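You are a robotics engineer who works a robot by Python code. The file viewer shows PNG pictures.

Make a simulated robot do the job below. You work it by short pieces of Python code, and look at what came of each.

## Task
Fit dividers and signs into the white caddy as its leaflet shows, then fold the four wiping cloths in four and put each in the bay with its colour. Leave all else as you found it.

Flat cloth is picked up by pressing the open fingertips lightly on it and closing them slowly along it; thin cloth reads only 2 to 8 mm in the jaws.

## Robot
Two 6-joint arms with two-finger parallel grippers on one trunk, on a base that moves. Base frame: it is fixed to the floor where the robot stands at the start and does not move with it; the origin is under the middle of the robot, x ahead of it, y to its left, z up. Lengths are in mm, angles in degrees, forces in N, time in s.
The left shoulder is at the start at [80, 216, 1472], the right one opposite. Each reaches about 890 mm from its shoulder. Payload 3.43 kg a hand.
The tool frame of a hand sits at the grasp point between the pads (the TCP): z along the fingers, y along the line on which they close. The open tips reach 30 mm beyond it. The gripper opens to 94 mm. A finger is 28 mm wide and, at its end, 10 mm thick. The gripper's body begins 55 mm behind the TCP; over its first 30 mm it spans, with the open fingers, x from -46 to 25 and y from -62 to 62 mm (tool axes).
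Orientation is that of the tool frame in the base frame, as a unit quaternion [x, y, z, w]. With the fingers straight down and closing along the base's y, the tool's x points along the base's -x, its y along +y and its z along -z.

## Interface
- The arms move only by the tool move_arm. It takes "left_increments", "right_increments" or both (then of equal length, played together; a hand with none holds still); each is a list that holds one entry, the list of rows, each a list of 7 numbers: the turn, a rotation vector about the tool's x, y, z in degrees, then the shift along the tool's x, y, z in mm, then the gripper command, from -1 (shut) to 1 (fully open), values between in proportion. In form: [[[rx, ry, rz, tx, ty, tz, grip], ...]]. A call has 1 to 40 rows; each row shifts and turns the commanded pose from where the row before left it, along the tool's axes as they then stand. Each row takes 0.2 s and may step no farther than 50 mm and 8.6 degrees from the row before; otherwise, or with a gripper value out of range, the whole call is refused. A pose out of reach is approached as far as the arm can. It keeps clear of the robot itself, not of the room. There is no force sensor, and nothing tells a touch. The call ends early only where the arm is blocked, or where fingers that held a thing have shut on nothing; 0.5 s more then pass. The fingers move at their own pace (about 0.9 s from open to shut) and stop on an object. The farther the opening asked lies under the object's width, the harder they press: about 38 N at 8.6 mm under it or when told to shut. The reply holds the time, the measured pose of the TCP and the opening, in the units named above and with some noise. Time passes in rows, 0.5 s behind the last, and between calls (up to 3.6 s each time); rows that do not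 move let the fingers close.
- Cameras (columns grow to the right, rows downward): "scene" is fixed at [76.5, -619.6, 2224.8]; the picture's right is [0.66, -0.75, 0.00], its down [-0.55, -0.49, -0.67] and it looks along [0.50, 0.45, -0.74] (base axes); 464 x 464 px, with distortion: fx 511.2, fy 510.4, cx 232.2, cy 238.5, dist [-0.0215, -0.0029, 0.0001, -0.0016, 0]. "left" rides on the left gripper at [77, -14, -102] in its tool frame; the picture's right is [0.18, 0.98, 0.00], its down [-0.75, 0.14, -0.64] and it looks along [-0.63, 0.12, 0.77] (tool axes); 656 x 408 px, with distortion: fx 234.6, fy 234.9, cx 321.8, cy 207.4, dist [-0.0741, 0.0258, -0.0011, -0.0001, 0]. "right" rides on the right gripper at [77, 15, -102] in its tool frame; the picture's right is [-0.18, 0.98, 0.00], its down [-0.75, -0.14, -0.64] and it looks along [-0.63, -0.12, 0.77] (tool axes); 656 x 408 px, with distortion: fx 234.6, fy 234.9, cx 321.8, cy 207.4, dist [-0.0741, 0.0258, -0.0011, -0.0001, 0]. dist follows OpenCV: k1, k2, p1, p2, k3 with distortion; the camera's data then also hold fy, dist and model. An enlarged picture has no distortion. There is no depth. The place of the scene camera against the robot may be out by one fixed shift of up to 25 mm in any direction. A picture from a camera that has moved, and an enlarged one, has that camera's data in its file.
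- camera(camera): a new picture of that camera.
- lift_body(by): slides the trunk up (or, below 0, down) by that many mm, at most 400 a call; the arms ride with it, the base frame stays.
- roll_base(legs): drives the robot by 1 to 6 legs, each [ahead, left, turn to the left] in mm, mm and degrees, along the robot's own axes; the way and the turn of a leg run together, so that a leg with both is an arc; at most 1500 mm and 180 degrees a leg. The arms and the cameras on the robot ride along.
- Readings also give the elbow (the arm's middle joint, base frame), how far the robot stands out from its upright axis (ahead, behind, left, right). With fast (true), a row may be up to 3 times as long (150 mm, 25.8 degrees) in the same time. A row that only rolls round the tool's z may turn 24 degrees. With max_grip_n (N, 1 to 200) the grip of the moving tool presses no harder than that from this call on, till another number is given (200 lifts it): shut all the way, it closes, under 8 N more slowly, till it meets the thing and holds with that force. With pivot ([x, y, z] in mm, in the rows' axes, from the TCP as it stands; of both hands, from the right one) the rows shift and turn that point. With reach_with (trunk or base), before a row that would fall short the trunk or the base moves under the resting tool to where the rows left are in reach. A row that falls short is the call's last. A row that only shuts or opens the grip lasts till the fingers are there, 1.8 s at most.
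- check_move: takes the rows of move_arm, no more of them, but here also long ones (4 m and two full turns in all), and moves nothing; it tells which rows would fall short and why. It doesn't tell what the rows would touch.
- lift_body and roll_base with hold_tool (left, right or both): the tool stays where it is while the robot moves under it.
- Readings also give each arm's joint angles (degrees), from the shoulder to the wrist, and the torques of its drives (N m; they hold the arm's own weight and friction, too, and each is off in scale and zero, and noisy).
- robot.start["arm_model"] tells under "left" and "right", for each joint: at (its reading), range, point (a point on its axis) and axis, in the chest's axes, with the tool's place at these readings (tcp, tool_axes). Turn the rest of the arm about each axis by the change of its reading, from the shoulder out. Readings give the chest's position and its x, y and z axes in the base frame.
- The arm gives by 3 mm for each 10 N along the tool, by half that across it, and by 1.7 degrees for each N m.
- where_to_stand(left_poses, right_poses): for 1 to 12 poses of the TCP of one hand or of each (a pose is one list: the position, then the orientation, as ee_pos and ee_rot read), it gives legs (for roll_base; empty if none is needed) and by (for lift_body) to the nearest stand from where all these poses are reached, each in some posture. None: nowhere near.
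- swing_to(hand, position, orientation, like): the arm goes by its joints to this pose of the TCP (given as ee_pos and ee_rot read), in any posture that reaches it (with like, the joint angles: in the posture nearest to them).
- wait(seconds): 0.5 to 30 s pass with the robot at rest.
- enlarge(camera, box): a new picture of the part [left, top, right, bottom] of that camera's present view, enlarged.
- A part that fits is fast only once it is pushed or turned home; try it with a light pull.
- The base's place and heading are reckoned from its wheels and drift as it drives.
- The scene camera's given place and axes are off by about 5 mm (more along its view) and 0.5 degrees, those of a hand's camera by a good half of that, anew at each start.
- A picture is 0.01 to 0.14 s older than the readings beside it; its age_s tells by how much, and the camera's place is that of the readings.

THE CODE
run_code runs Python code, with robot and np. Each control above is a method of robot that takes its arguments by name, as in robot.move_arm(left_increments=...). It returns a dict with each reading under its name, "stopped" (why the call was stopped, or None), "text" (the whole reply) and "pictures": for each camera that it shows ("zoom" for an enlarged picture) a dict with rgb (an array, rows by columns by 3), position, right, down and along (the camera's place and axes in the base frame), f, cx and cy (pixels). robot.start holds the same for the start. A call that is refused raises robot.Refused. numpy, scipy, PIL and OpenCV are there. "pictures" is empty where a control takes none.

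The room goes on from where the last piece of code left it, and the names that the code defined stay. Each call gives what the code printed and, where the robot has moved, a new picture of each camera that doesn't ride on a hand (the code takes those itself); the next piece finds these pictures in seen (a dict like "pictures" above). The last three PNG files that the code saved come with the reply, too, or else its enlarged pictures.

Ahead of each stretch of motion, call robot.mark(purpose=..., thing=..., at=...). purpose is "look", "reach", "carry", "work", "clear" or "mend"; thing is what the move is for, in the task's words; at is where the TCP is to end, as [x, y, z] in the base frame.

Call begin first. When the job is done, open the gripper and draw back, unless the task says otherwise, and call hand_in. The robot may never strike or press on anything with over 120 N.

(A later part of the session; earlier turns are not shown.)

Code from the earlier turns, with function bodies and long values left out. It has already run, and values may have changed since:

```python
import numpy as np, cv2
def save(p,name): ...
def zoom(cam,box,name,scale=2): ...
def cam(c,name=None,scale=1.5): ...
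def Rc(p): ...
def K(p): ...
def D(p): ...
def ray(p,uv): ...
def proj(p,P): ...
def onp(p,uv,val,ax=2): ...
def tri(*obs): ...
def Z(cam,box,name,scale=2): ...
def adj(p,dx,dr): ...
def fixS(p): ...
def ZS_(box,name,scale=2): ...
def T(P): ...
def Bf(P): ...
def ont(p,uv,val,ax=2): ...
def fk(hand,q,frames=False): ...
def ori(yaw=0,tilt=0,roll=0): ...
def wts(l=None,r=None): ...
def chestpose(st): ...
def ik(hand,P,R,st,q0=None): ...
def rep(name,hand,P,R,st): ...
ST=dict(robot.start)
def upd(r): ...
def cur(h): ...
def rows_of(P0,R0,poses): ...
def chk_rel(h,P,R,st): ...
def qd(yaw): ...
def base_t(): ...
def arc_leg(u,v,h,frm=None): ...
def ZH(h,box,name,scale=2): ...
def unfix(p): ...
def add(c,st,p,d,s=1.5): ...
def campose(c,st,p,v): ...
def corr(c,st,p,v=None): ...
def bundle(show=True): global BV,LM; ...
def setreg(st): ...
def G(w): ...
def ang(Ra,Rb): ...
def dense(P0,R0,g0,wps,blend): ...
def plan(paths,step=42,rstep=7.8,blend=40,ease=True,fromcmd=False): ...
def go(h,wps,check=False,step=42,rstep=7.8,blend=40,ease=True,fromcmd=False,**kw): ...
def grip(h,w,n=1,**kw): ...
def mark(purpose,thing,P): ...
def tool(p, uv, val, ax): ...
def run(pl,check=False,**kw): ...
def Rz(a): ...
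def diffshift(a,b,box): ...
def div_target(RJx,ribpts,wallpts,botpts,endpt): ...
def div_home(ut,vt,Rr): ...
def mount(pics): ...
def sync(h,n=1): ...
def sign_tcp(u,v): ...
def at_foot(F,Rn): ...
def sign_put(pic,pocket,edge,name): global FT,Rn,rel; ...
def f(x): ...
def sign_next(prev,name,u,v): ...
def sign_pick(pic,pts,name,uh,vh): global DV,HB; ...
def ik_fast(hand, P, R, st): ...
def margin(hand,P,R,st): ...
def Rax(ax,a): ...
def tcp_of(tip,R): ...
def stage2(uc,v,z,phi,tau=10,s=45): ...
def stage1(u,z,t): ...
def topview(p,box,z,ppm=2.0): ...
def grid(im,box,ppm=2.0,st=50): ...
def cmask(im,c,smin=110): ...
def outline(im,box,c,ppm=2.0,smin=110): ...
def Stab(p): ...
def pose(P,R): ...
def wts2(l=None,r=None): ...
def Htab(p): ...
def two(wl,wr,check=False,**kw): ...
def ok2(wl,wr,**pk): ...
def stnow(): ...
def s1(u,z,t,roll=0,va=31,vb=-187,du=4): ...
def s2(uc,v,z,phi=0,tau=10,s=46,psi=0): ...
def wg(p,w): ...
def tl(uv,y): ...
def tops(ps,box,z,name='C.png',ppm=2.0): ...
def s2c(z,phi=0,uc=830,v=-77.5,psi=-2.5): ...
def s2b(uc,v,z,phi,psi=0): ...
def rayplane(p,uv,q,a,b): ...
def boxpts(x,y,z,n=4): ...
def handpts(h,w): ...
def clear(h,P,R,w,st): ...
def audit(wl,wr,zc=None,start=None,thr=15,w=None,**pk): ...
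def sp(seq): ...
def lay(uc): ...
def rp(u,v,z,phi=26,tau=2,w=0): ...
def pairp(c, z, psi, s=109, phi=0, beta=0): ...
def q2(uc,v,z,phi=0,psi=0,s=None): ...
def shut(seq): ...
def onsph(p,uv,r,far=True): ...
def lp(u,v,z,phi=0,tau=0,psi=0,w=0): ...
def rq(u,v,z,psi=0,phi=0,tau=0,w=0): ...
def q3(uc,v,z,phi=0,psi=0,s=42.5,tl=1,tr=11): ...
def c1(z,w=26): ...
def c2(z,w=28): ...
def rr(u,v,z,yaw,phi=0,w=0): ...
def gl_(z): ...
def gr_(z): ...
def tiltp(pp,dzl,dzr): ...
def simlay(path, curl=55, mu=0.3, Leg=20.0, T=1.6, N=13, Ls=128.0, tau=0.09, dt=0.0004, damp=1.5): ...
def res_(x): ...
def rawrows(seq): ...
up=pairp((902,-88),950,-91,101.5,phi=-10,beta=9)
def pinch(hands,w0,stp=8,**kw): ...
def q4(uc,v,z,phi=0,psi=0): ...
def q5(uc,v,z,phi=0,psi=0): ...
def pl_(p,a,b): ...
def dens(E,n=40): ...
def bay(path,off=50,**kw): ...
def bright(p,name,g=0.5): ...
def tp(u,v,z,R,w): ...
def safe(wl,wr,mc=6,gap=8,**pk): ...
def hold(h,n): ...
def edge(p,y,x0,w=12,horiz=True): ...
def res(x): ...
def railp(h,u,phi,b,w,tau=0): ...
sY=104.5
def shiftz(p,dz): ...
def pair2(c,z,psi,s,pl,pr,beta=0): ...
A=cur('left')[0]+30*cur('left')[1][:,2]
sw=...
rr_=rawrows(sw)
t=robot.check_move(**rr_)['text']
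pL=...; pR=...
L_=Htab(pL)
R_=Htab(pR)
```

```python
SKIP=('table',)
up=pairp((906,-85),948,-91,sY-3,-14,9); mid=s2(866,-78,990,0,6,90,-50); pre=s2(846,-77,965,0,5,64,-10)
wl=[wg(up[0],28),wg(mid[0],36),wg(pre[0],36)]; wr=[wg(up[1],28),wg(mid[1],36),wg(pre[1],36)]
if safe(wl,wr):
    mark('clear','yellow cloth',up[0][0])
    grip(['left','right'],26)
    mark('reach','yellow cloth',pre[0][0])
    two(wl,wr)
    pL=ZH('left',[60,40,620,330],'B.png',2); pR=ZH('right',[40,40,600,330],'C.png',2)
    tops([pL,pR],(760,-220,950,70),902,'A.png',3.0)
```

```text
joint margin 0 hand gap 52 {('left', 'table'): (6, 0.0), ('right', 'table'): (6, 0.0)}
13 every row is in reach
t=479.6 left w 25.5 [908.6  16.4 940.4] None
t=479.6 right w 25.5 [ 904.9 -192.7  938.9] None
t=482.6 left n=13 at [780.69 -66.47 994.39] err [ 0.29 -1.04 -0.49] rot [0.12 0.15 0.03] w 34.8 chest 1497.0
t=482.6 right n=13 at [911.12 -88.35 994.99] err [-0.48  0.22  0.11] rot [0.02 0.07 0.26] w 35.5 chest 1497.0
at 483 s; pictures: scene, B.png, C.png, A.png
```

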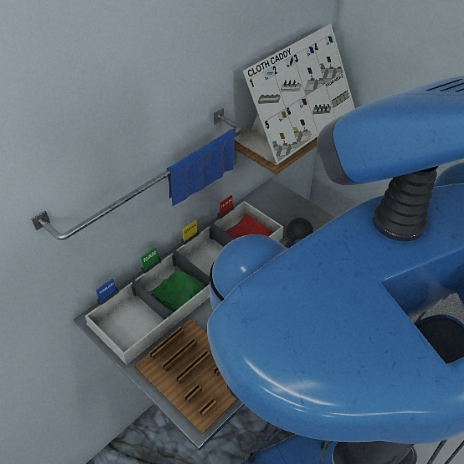

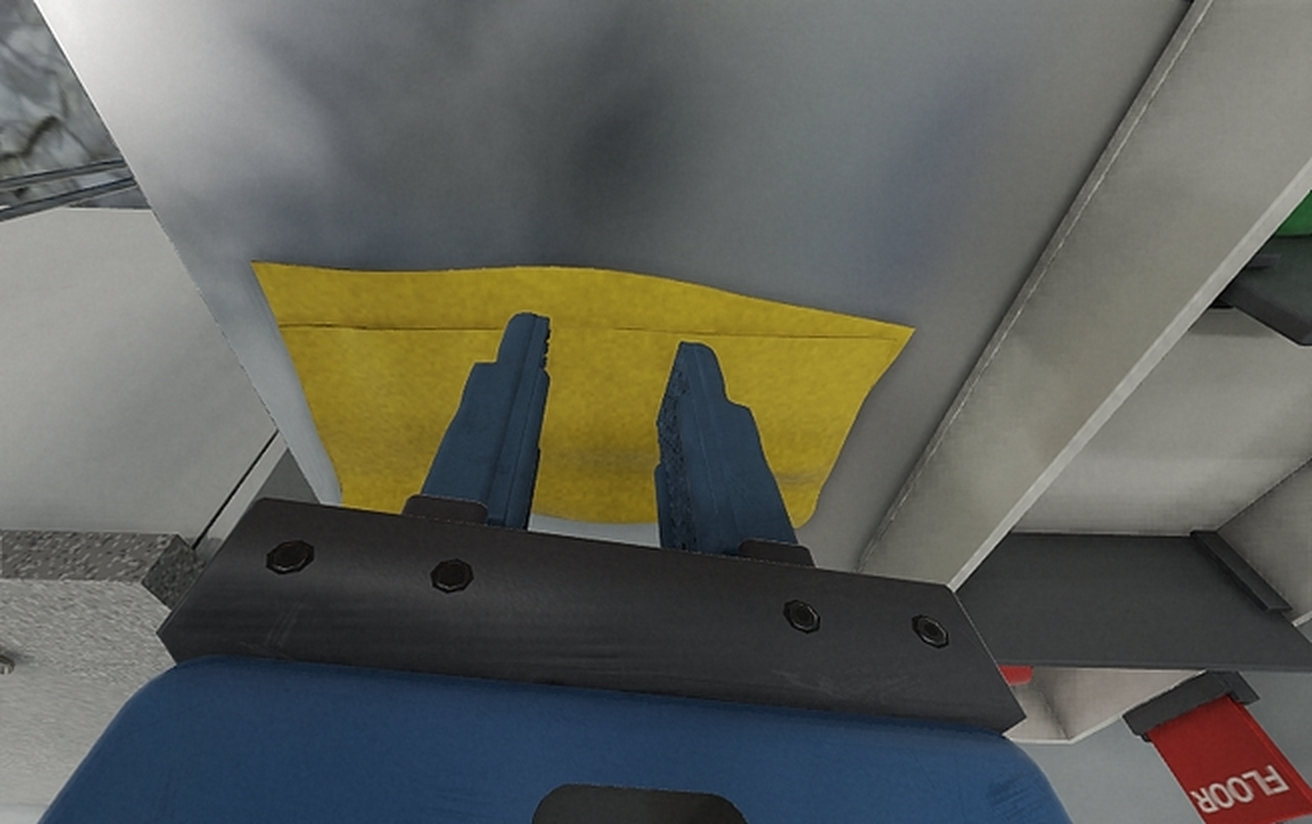

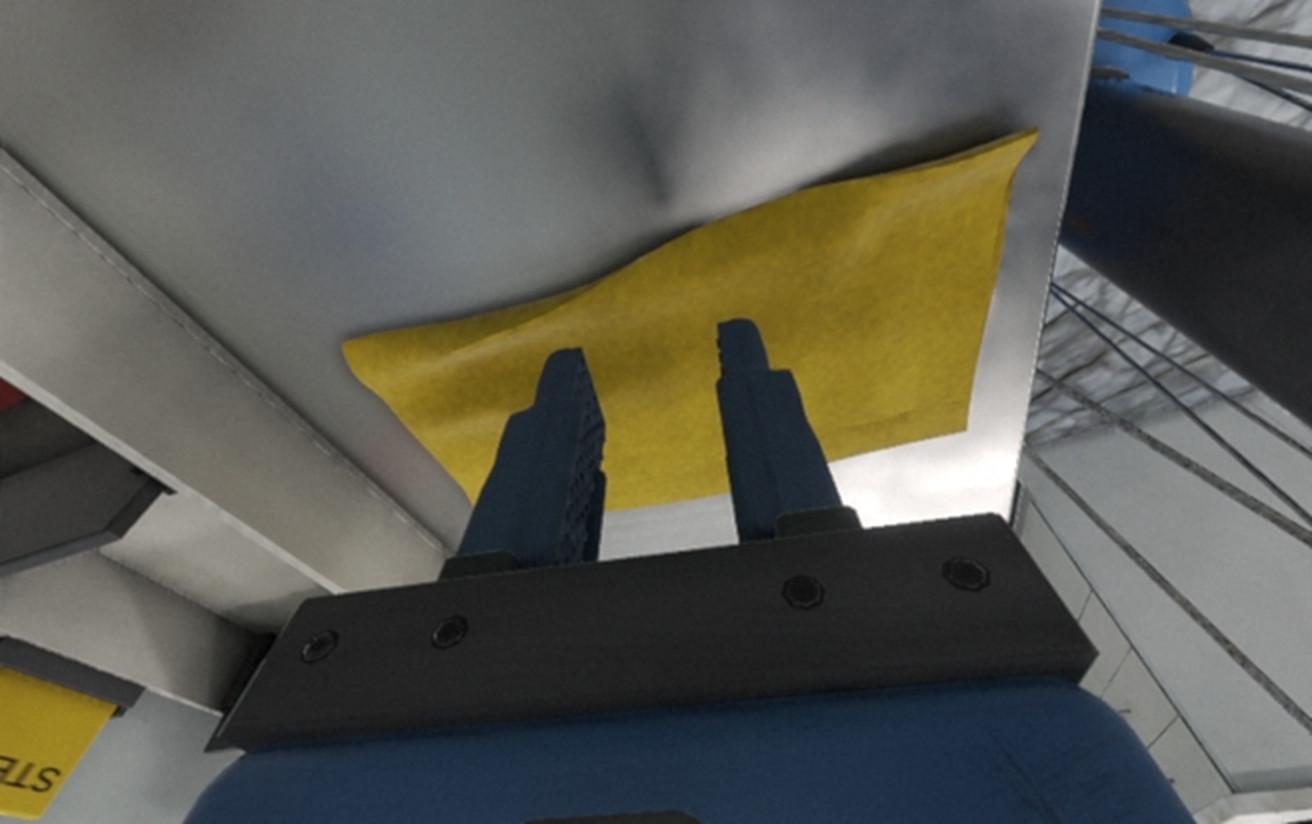

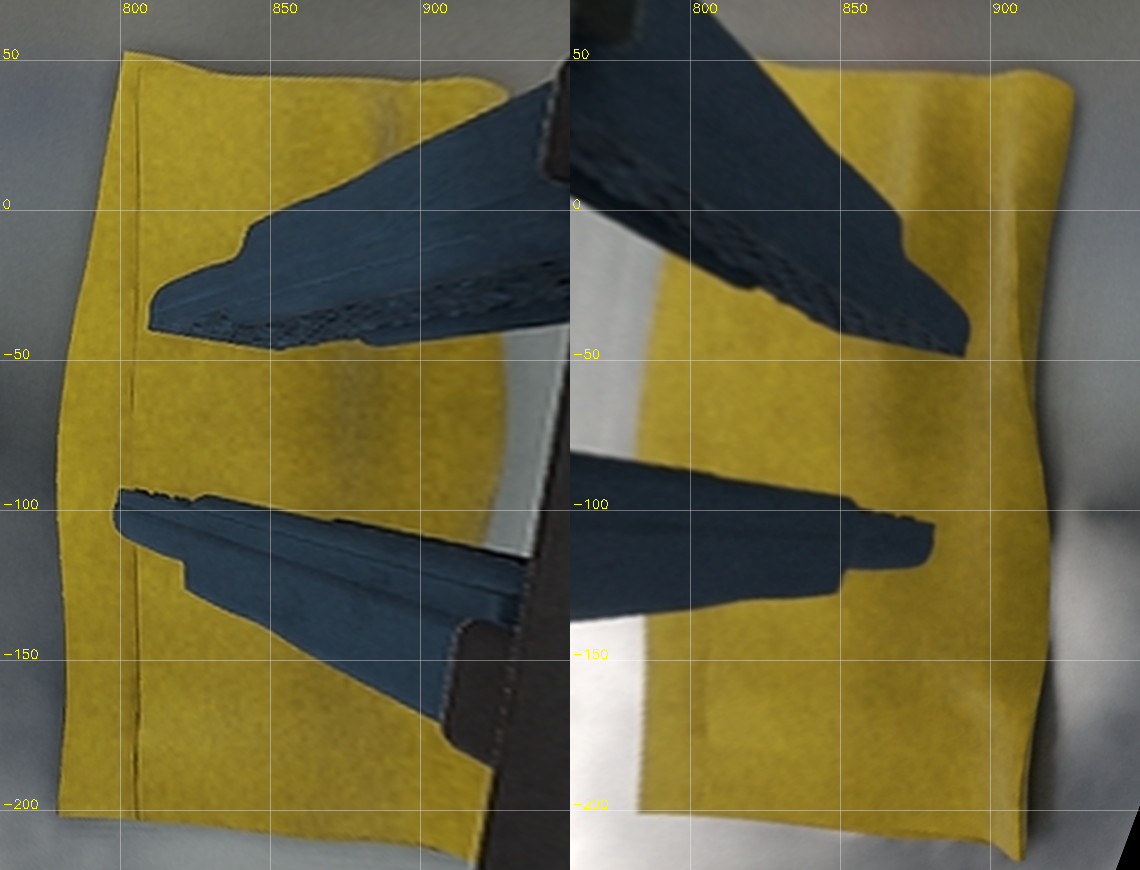

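```python
wl=[lp(789,-76,922,0,1,-1,35),lp(789,-76,899,0,0.5,0,35)]
wr=[rq(899,-82,924,-3,0,5,35),rq(899,-82,900.5,-3,0,4,35)]
if safe(wl,wr,step=26,blend=15):
    two(wl,wr,step=26,blend=15)
    pL=ZH('left',[250,110,410,210],'A.png',1.6)
    pinch(['left','right'],35)
    pL=ZH('left',[200,80,460,242],'B.png',1.6); pR=ZH('right',[200,80,460,242],'C.png',1.6)
```

```text
joint margin 8 hand gap 25 {('left', 'table'): (-1, 2.0), ('right', 'table'): (0, 2.0)}
4 every row is in reach
t=483.9 left n=4 at [789.21 -76.14 931.59] err [ 0.47 -0.14  2.59] rot [ 0.12  0.16 -0.19] w 34.4 chest 1497.3
t=483.9 right n=4 at [901.21 -82.66 932.79] err [ 0.12 -0.55  2.37] rot [ 0.36 -0.21 -0.19] w 35.5 chest 1497.3
t=490.2 (6.3) left w 2.6 [789.2 -75.8 931.6] None
t=490.2 (6.3) right w 2.2 [901.  -82.3 932.7] None
at 490 s; pictures: scene, A.png, B.png, C.png
```

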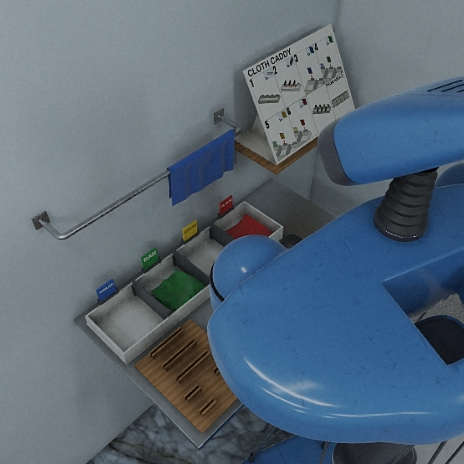

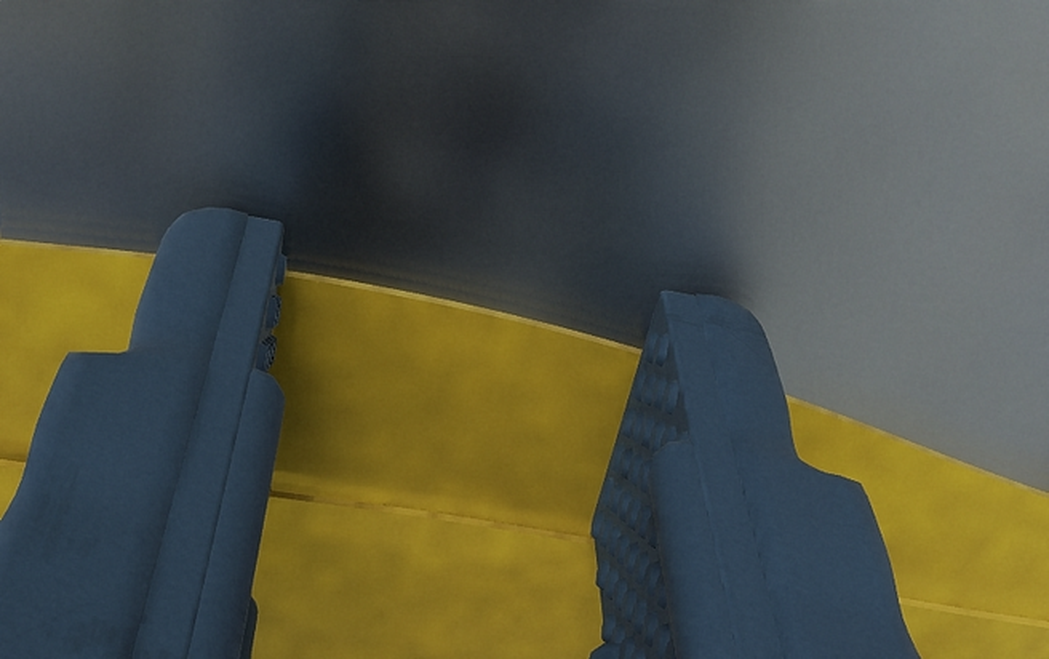

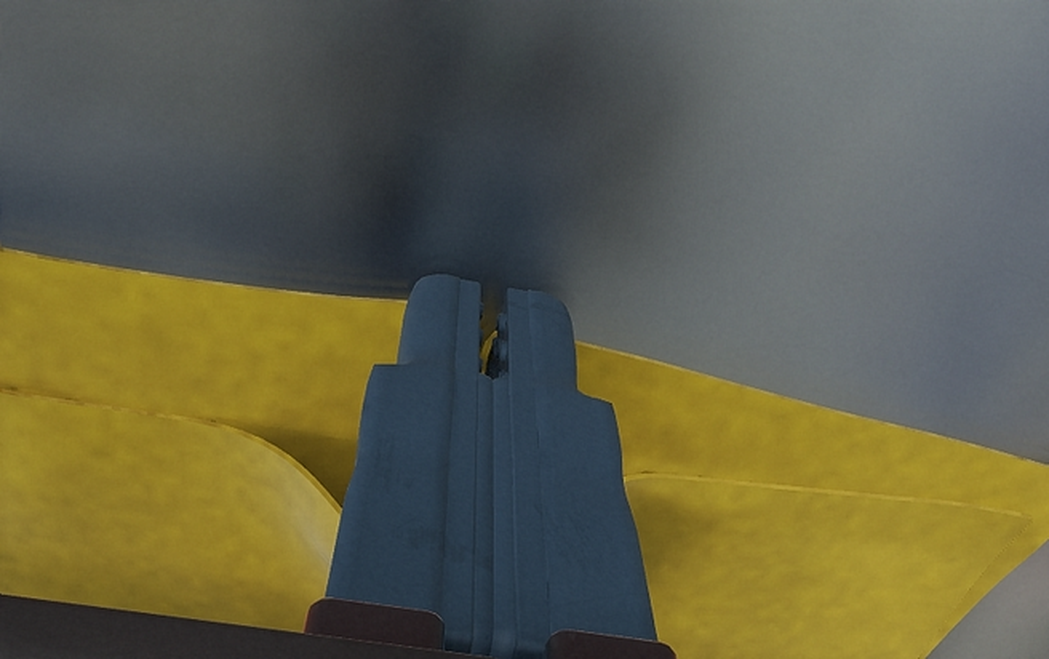

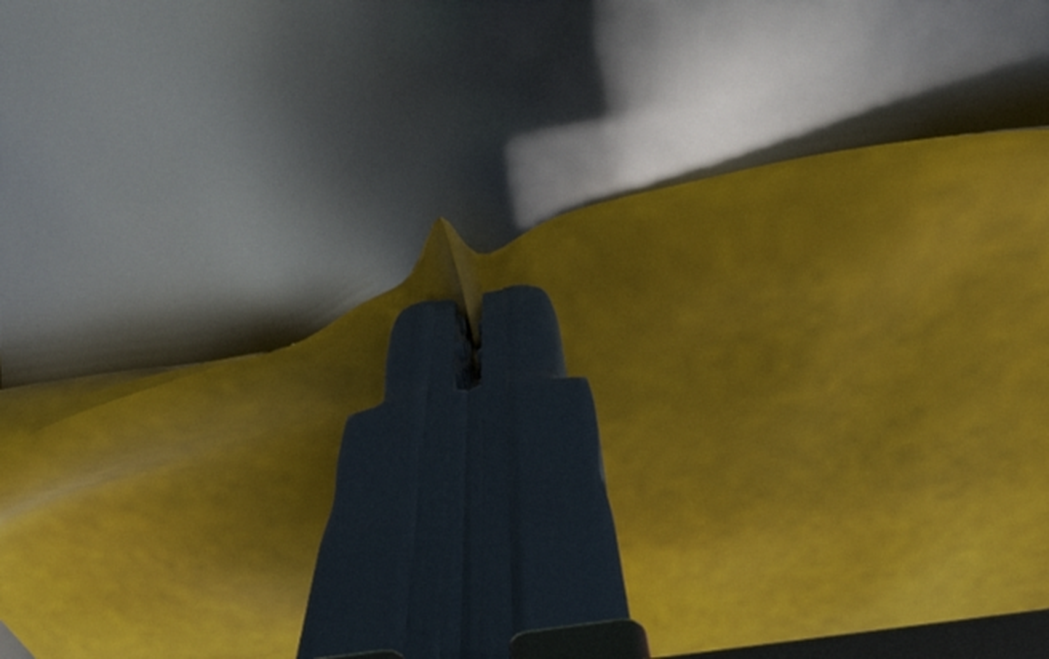

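```python
def q6(uc,v,z,phi=0,psi=0,s=54): return q3(uc,v,z,phi,psi,s,0.5,4)
seq=[q6(844,-79,950,0,-3,55),q6(843,-76,1000,5,-2,55),q6(841,-60,1055,18,-1,54)]
if safe(*shut(seq),step=30):
    mark('work','yellow cloth',seq[-1][0][0])
    two(*shut(seq),step=30)
    pL=ZH('left',[170,40,470,250],'B.png',1.6); pR=ZH('right',[190,40,490,250],'C.png',1.6)
```

```text
joint margin 3 hand gap 23 {('left', 'table'): (1, 0.0), ('right', 'table'): (2, 0.0)}
7 every row is in reach
t=492.1 left n=7 at [ 786.78  -67.96 1081.69] err [ 0.19  0.37 -1.84] rot [-0.25  0.12 -0.18] w 2.6 chest 1497.0
t=492.1 right n=7 at [ 897.37  -70.64 1082.09] err [ 0.45 -0.16 -2.18] rot [ 0.29 -0.07 -0.24] w 2.2 chest 1497.0
at 493 s; pictures: scene, B.png, C.png
```

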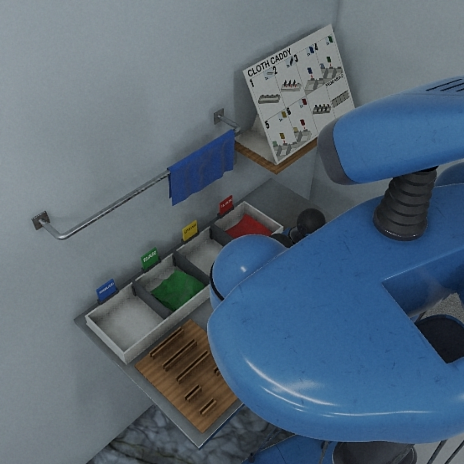

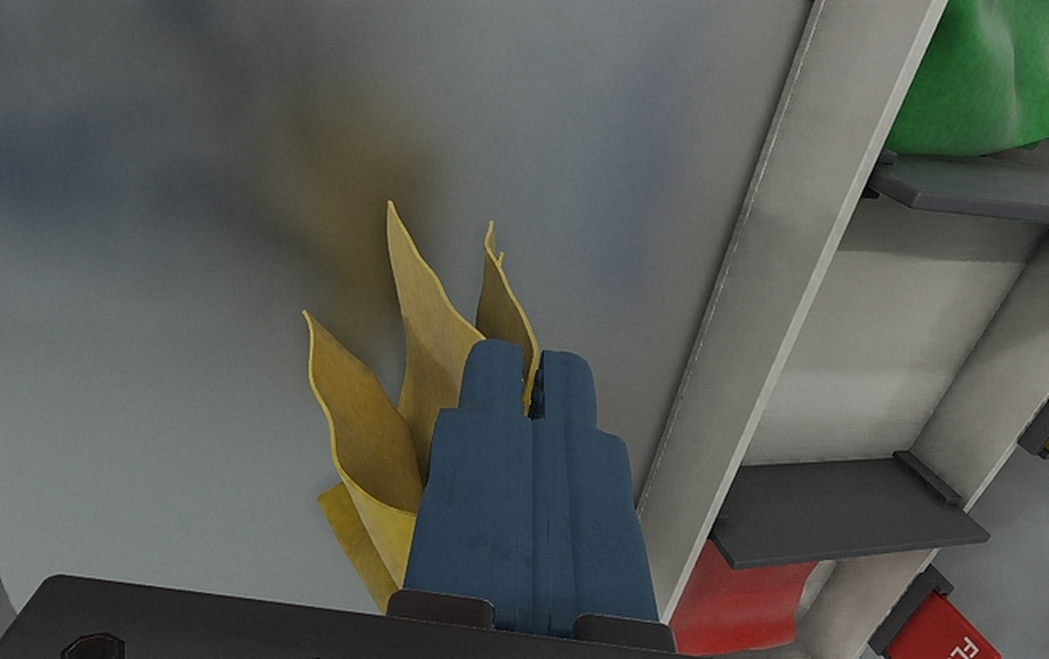

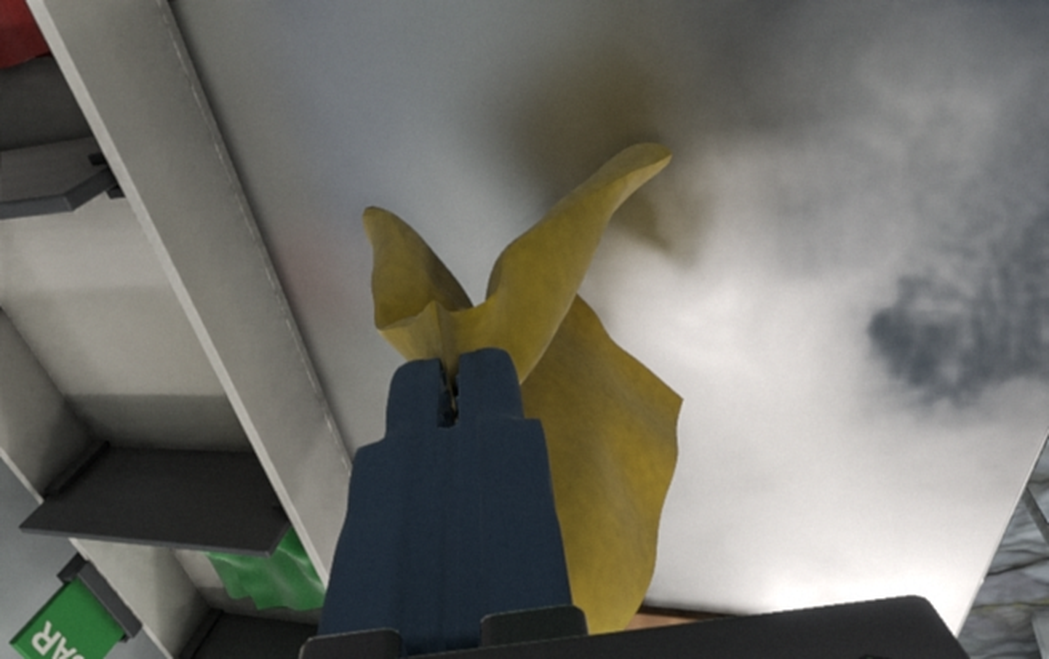

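```python
L_=Htab(pL); R_=Htab(pR)
print('near outer',tri((L_,(305,312)),(R_,(682,400))),'spine',tri((L_,(318,498)),(R_,(670,155))))
A=cur('left')[0]+30*cur('left')[1][:,2]; print(A.round(),[onsph(L_,q,r_).round() for q,r_ in(((390,202),113),((491,222),113),((501,254),110))])
A=cur('right')[0]+30*cur('right')[1][:,2]; print(A.round(),onsph(R_,(368,208),112).round())
for zc in (1497,1450,1420,1390):
    st=(*base_t(),zc); print(zc,end=': ')
    for p in [(835,85,1066,34),(835,140,1028,32),(835,195,988,26),(835,222,960,22),(835,215,930,18),(835,230,1047,55),(835,123,918,6)]:
        a,b=q6(*p,0,52); print((round(margin('left',*a,st)),round(margin('right',*b,st))),end=' ')
    print()
```

```text
near outer (array([819.2, -96.7, 941. ]), [0.4, 0.4]) spine (array([903.8, -93.6, 936.5]), [1.3, 1.3])
[ 787.  -59. 1053.] [array([782., -70., 941.]), array([785., -37., 942.]), array([794., -33., 946.])]
[ 896.  -61. 1054.] [906.  -1. 960.]
1497: (22, 32) (30, 40) (36, 21) (27, -2) (18, -99) (56, 41) (29, 7) 
1450: (15, 24) (23, 33) (28, 32) (33, 8) (30, -1) (49, 52) (21, 18) 
1420: (10, 20) (18, 28) (24, 35) (28, 14) (29, 6) (45, 59) (15, 24) 
1390: (5, 15) (14, 23) (19, 30) (23, 19) (25, 11) (41, 55) (11, 19)
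at 493 s; pictures: none, as the robot has not moved
```

```python
uY=837
def q7(v,z,phi): return q6(uY,v,z,phi,0,53)
seq=[q7(15,1066,36)]
comb=[q7(85,1046,34),q7(145,1012,29),q7(190,985,23),q7(212,960,19),q7(207,934,16)]
audit(*shut(comb),zc=1417,start=seq[0])
if safe(*shut(seq),step=30):
    mark('carry','yellow cloth',comb[-1][0][0])
    two(*shut(seq),step=30)
    r=upd(robot.lift_body(by=-80,hold_tool='both')); print(r['stopped'],ST['clock'],ST['chest position'],cur('left')[0],cur('right')[0],ST['left_width'],ST['right_width'])
    print(safe(*shut(comb),step=28))
    pL=ZH('left',[170,40,470,250],'B.png',1.6); pR=ZH('right',[190,40,490,250],'C.png',1.6)
```

```text
joint margin 6 hand gap 21 {('left', 'div2'): (10, 5.0), ('right', 'div3'): (13, 5.0)}
joint margin 3 hand gap 21 {}
4 every row is in reach
t=495.8 left n=4 at [ 783.72   -2.23 1090.39] err [-0.02  0.41  0.12] rot [ 0.    0.38 -0.32] w 2.6 chest 1497.0
t=495.8 right n=4 at [ 891.42   -3.36 1091.19] err [-0.67 -0.27  0.29] rot [-0.31  0.19  0.1 ] w 2.2 chest 1497.0
None 497.6 [642.7, -496.6, 1417.6] [ 783.7   -2.3 1091.2] [ 891.9   -3.1 1092. ] 2.6 2.2
joint margin 6 hand gap 21 {('left', 'div2'): (10, 5.0), ('right', 'div3'): (13, 5.0)}
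11 every row is in reach
True
at 498 s; pictures: scene, B.png, C.png
```

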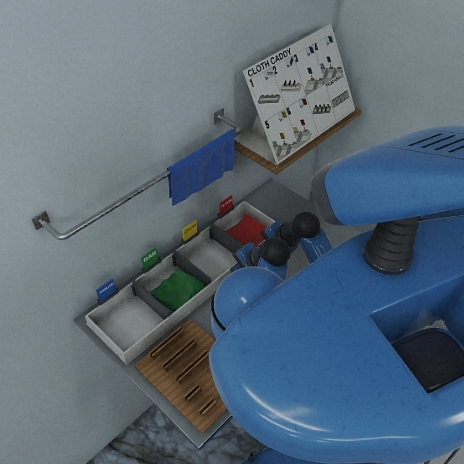

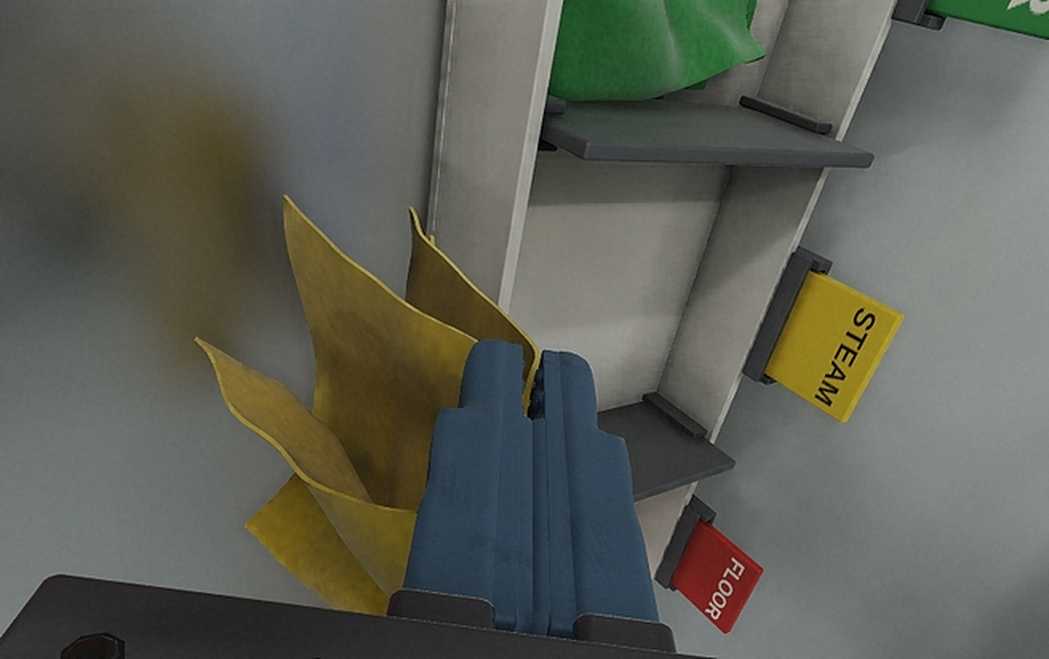

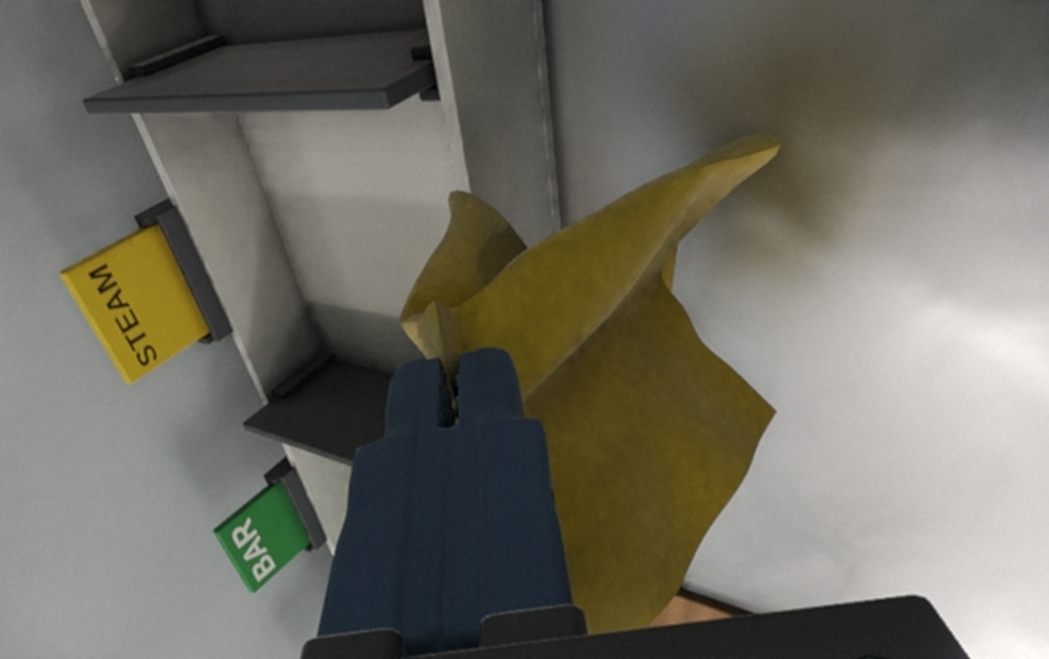

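```python
R_=Htab(pR); A=cur('right')[0]+30*cur('right')[1][:,2]; print(A.round(),[onsph(R_,(453,193),r_).round() for r_ in(95,105,115)])
comb=[q7(22,1036,35),q7(90,1026,33),q7(145,1005,29),q7(190,982,23),q7(212,958,19),q7(207,934,16)]
if safe(*shut(comb),step=27,blend=25):
    two(*shut(comb),step=27,blend=25)
    pL=ZH('left',[100,100,420,300],None,1.6); pR=ZH('right',[230,100,550,300],None,1.6); bright(pL,'B.png',.7); bright(pR,'C.png',.6); pS=ZS_([160,200,260,300],'A.png',2)
```

```text
[ 890.   14. 1068.] [array([902.,  68., 991.]), array([899.,  75., 982.]), array([896.,  81., 975.])]
joint margin 6 hand gap 21 {('left', 'div2'): (10, 6.0), ('right', 'div3'): (13, 6.0)}
11 every row is in reach
t=500.3 left n=11 at [783.53 199.04 962.49] err [-0.2   0.31 -0.34] rot [ 0.36 -0.26  0.27] w 2.6 chest 1417.6
t=500.3 right n=11 at [891.59 198.92 963.79] err [-0.5   0.41  0.2 ] rot [ 0.25 -0.01  0.24] w 2.2 chest 1417.6
at 500 s; pictures: scene, B.png, C.png, A.png
```

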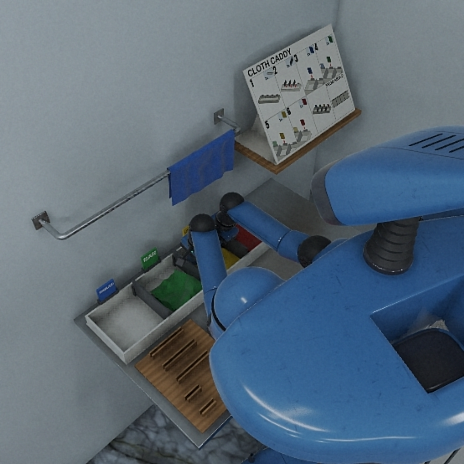

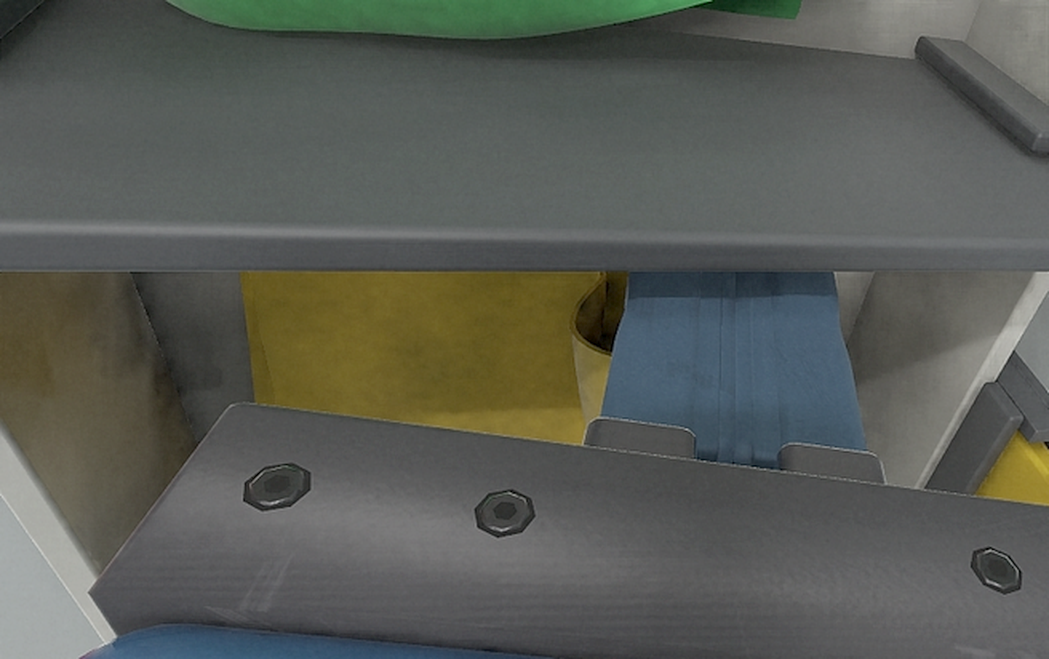

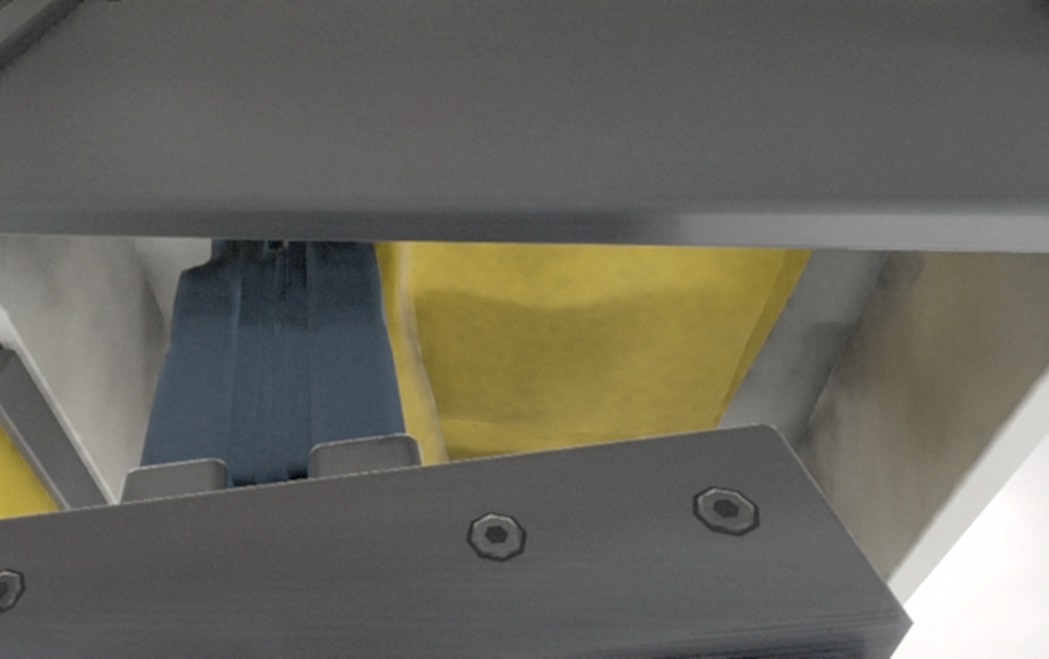

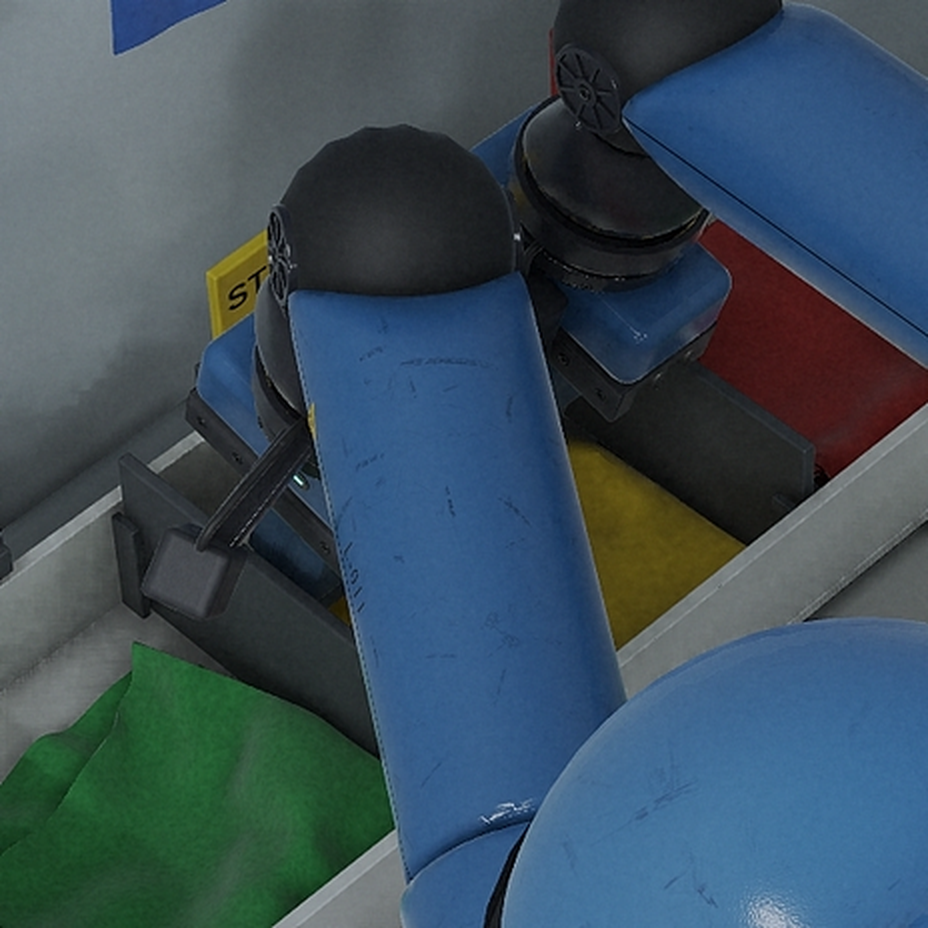

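```python
seq=[q7(207,958,19),q7(190,1000,25),q7(150,1060,30)]
wl,wr=sp([(wg(a,26),wg(b,26)) for a,b in seq])
if safe(wl,wr,step=32):
    mark('clear','yellow cloth',wl[-1][0])
    grip(['left','right'],26)
    two(wl,wr,step=32)
    pL=ZH('left',[170,50,460,250],None,1.6); pR=ZH('right',[200,50,490,250],None,1.6); bright(pL,'B.png',.7); bright(pR,'C.png',.6)
    tops([pL,pR],(745,80,935,275),912,'A.png',3.5)
```

```text
joint margin 7 hand gap 21 {('left', 'div2'): (9, 0.0), ('right', 'div3'): (14, 0.0)}
6 every row is in reach
t=505.4 left w 25.5 [783.6 199.2 962.2] None
t=505.4 right w 26.3 [891.7 199.1 963.4] None
t=507.1 left n=6 at [ 783.34  134.34 1086.09] err [-0.4  -0.66  0.11] rot [ 0.03 -0.09 -0.08] w 25.5 chest 1417.6
t=507.1 right n=6 at [ 891.9   134.05 1086.29] err [-0.19 -0.56 -0.36] rot [ 0.28 -0.01 -0.33] w 26.3 chest 1417.6
at 507 s; pictures: scene, B.png, C.png, A.png
```

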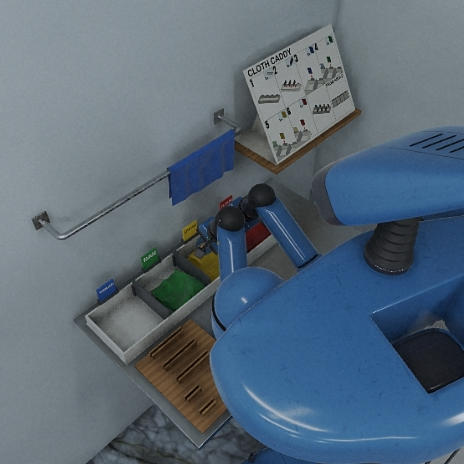

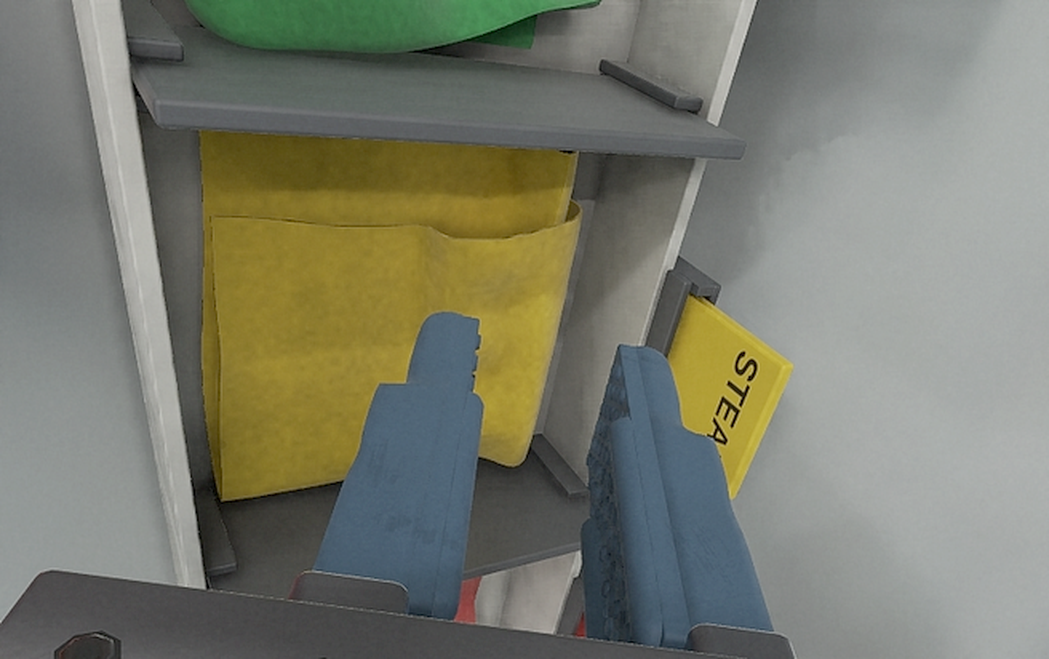

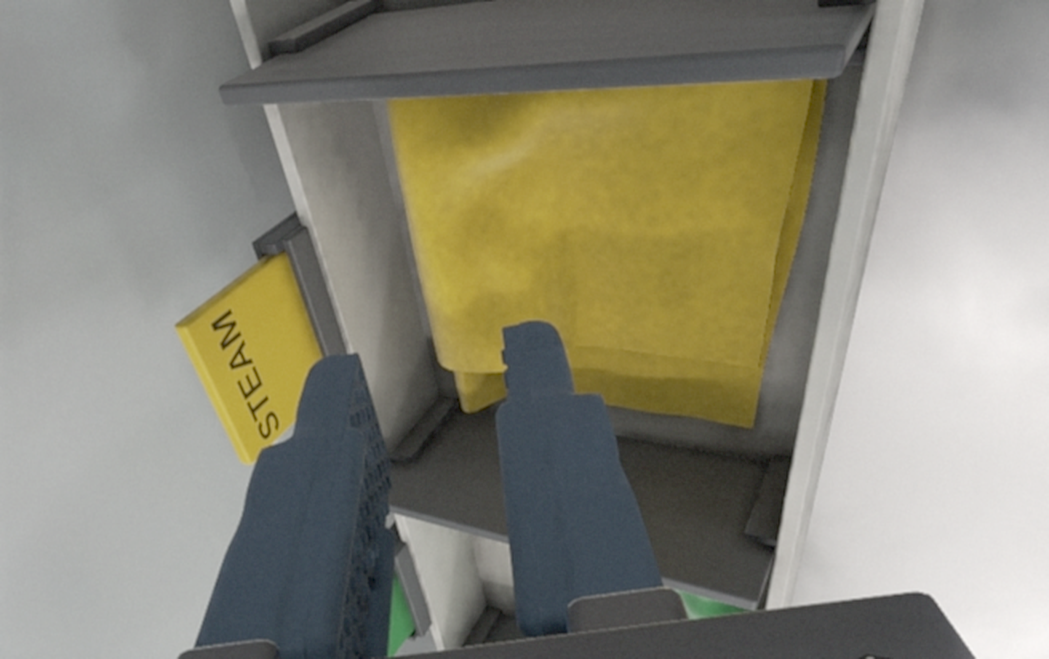

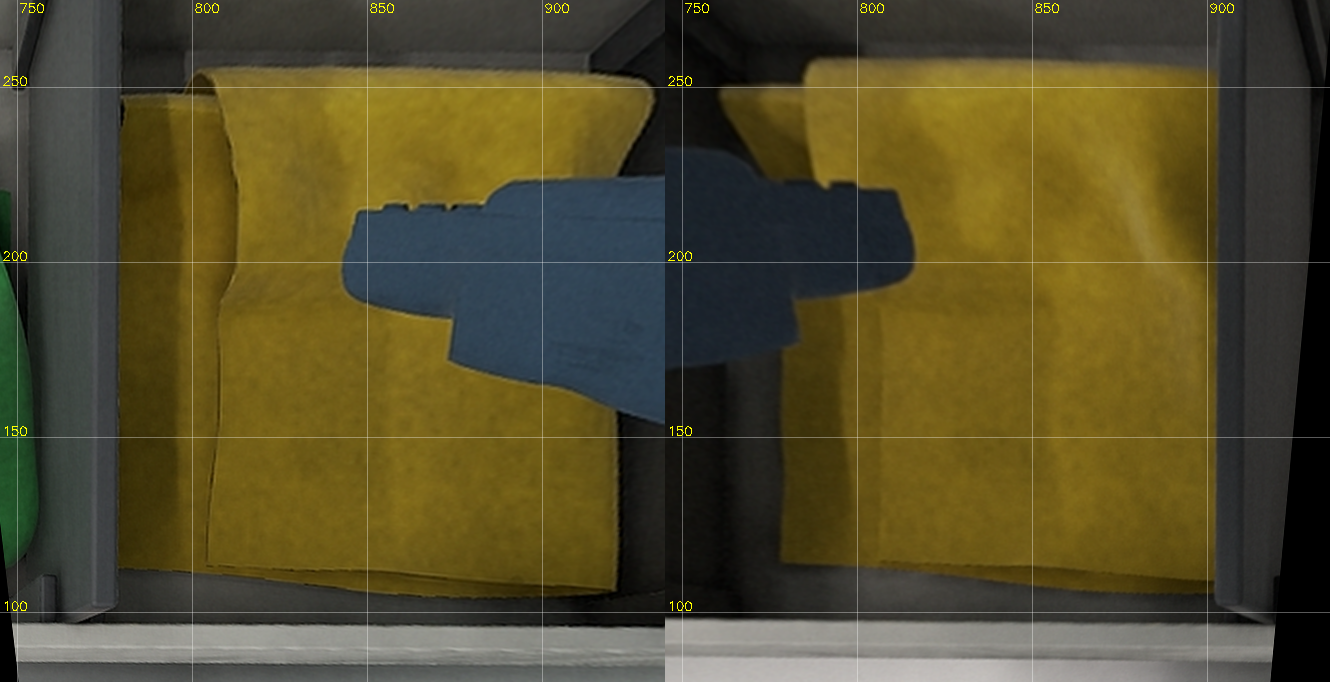

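```python
SKIP=()
wl=[lp(778,150,1170,52,1,0,36),lp(773,172,1275,74,0,0,44),lp(772,188,1322,82,0,0,44)]
wr=[rq(925,135,1170,0,52,0,36),rq(972,160,1280,0,70,0,44),rq(984,185,1332,0,74,0,44)]
if safe(wl,wr,mc=14):
    mark('reach','blue cloth',wl[-1][0])
    two(wl,wr)
    pL=ZH('left',[130,20,430,260],'B.png',1.8); pR=ZH('right',[220,20,520,260],'C.png',1.8); pS=ZS_([155,105,255,215],'A.png',2)
```

```text
joint margin 12 hand gap 21 {}
9 every row is in reach
t=510.0 left n=9 at [ 772.93  160.83 1326.09] err [ 0.93  2.54 -0.08] rot [-0.44  0.27  0.07] w 43.7 chest 1417.6
t=510.0 right n=9 at [ 983.8   157.31 1340.29] err [-0.2   1.15  0.02] rot [-0.1  -0.09  0.08] w 45.1 chest 1417.6
at 510 s; pictures: scene, B.png, C.png, A.png
```

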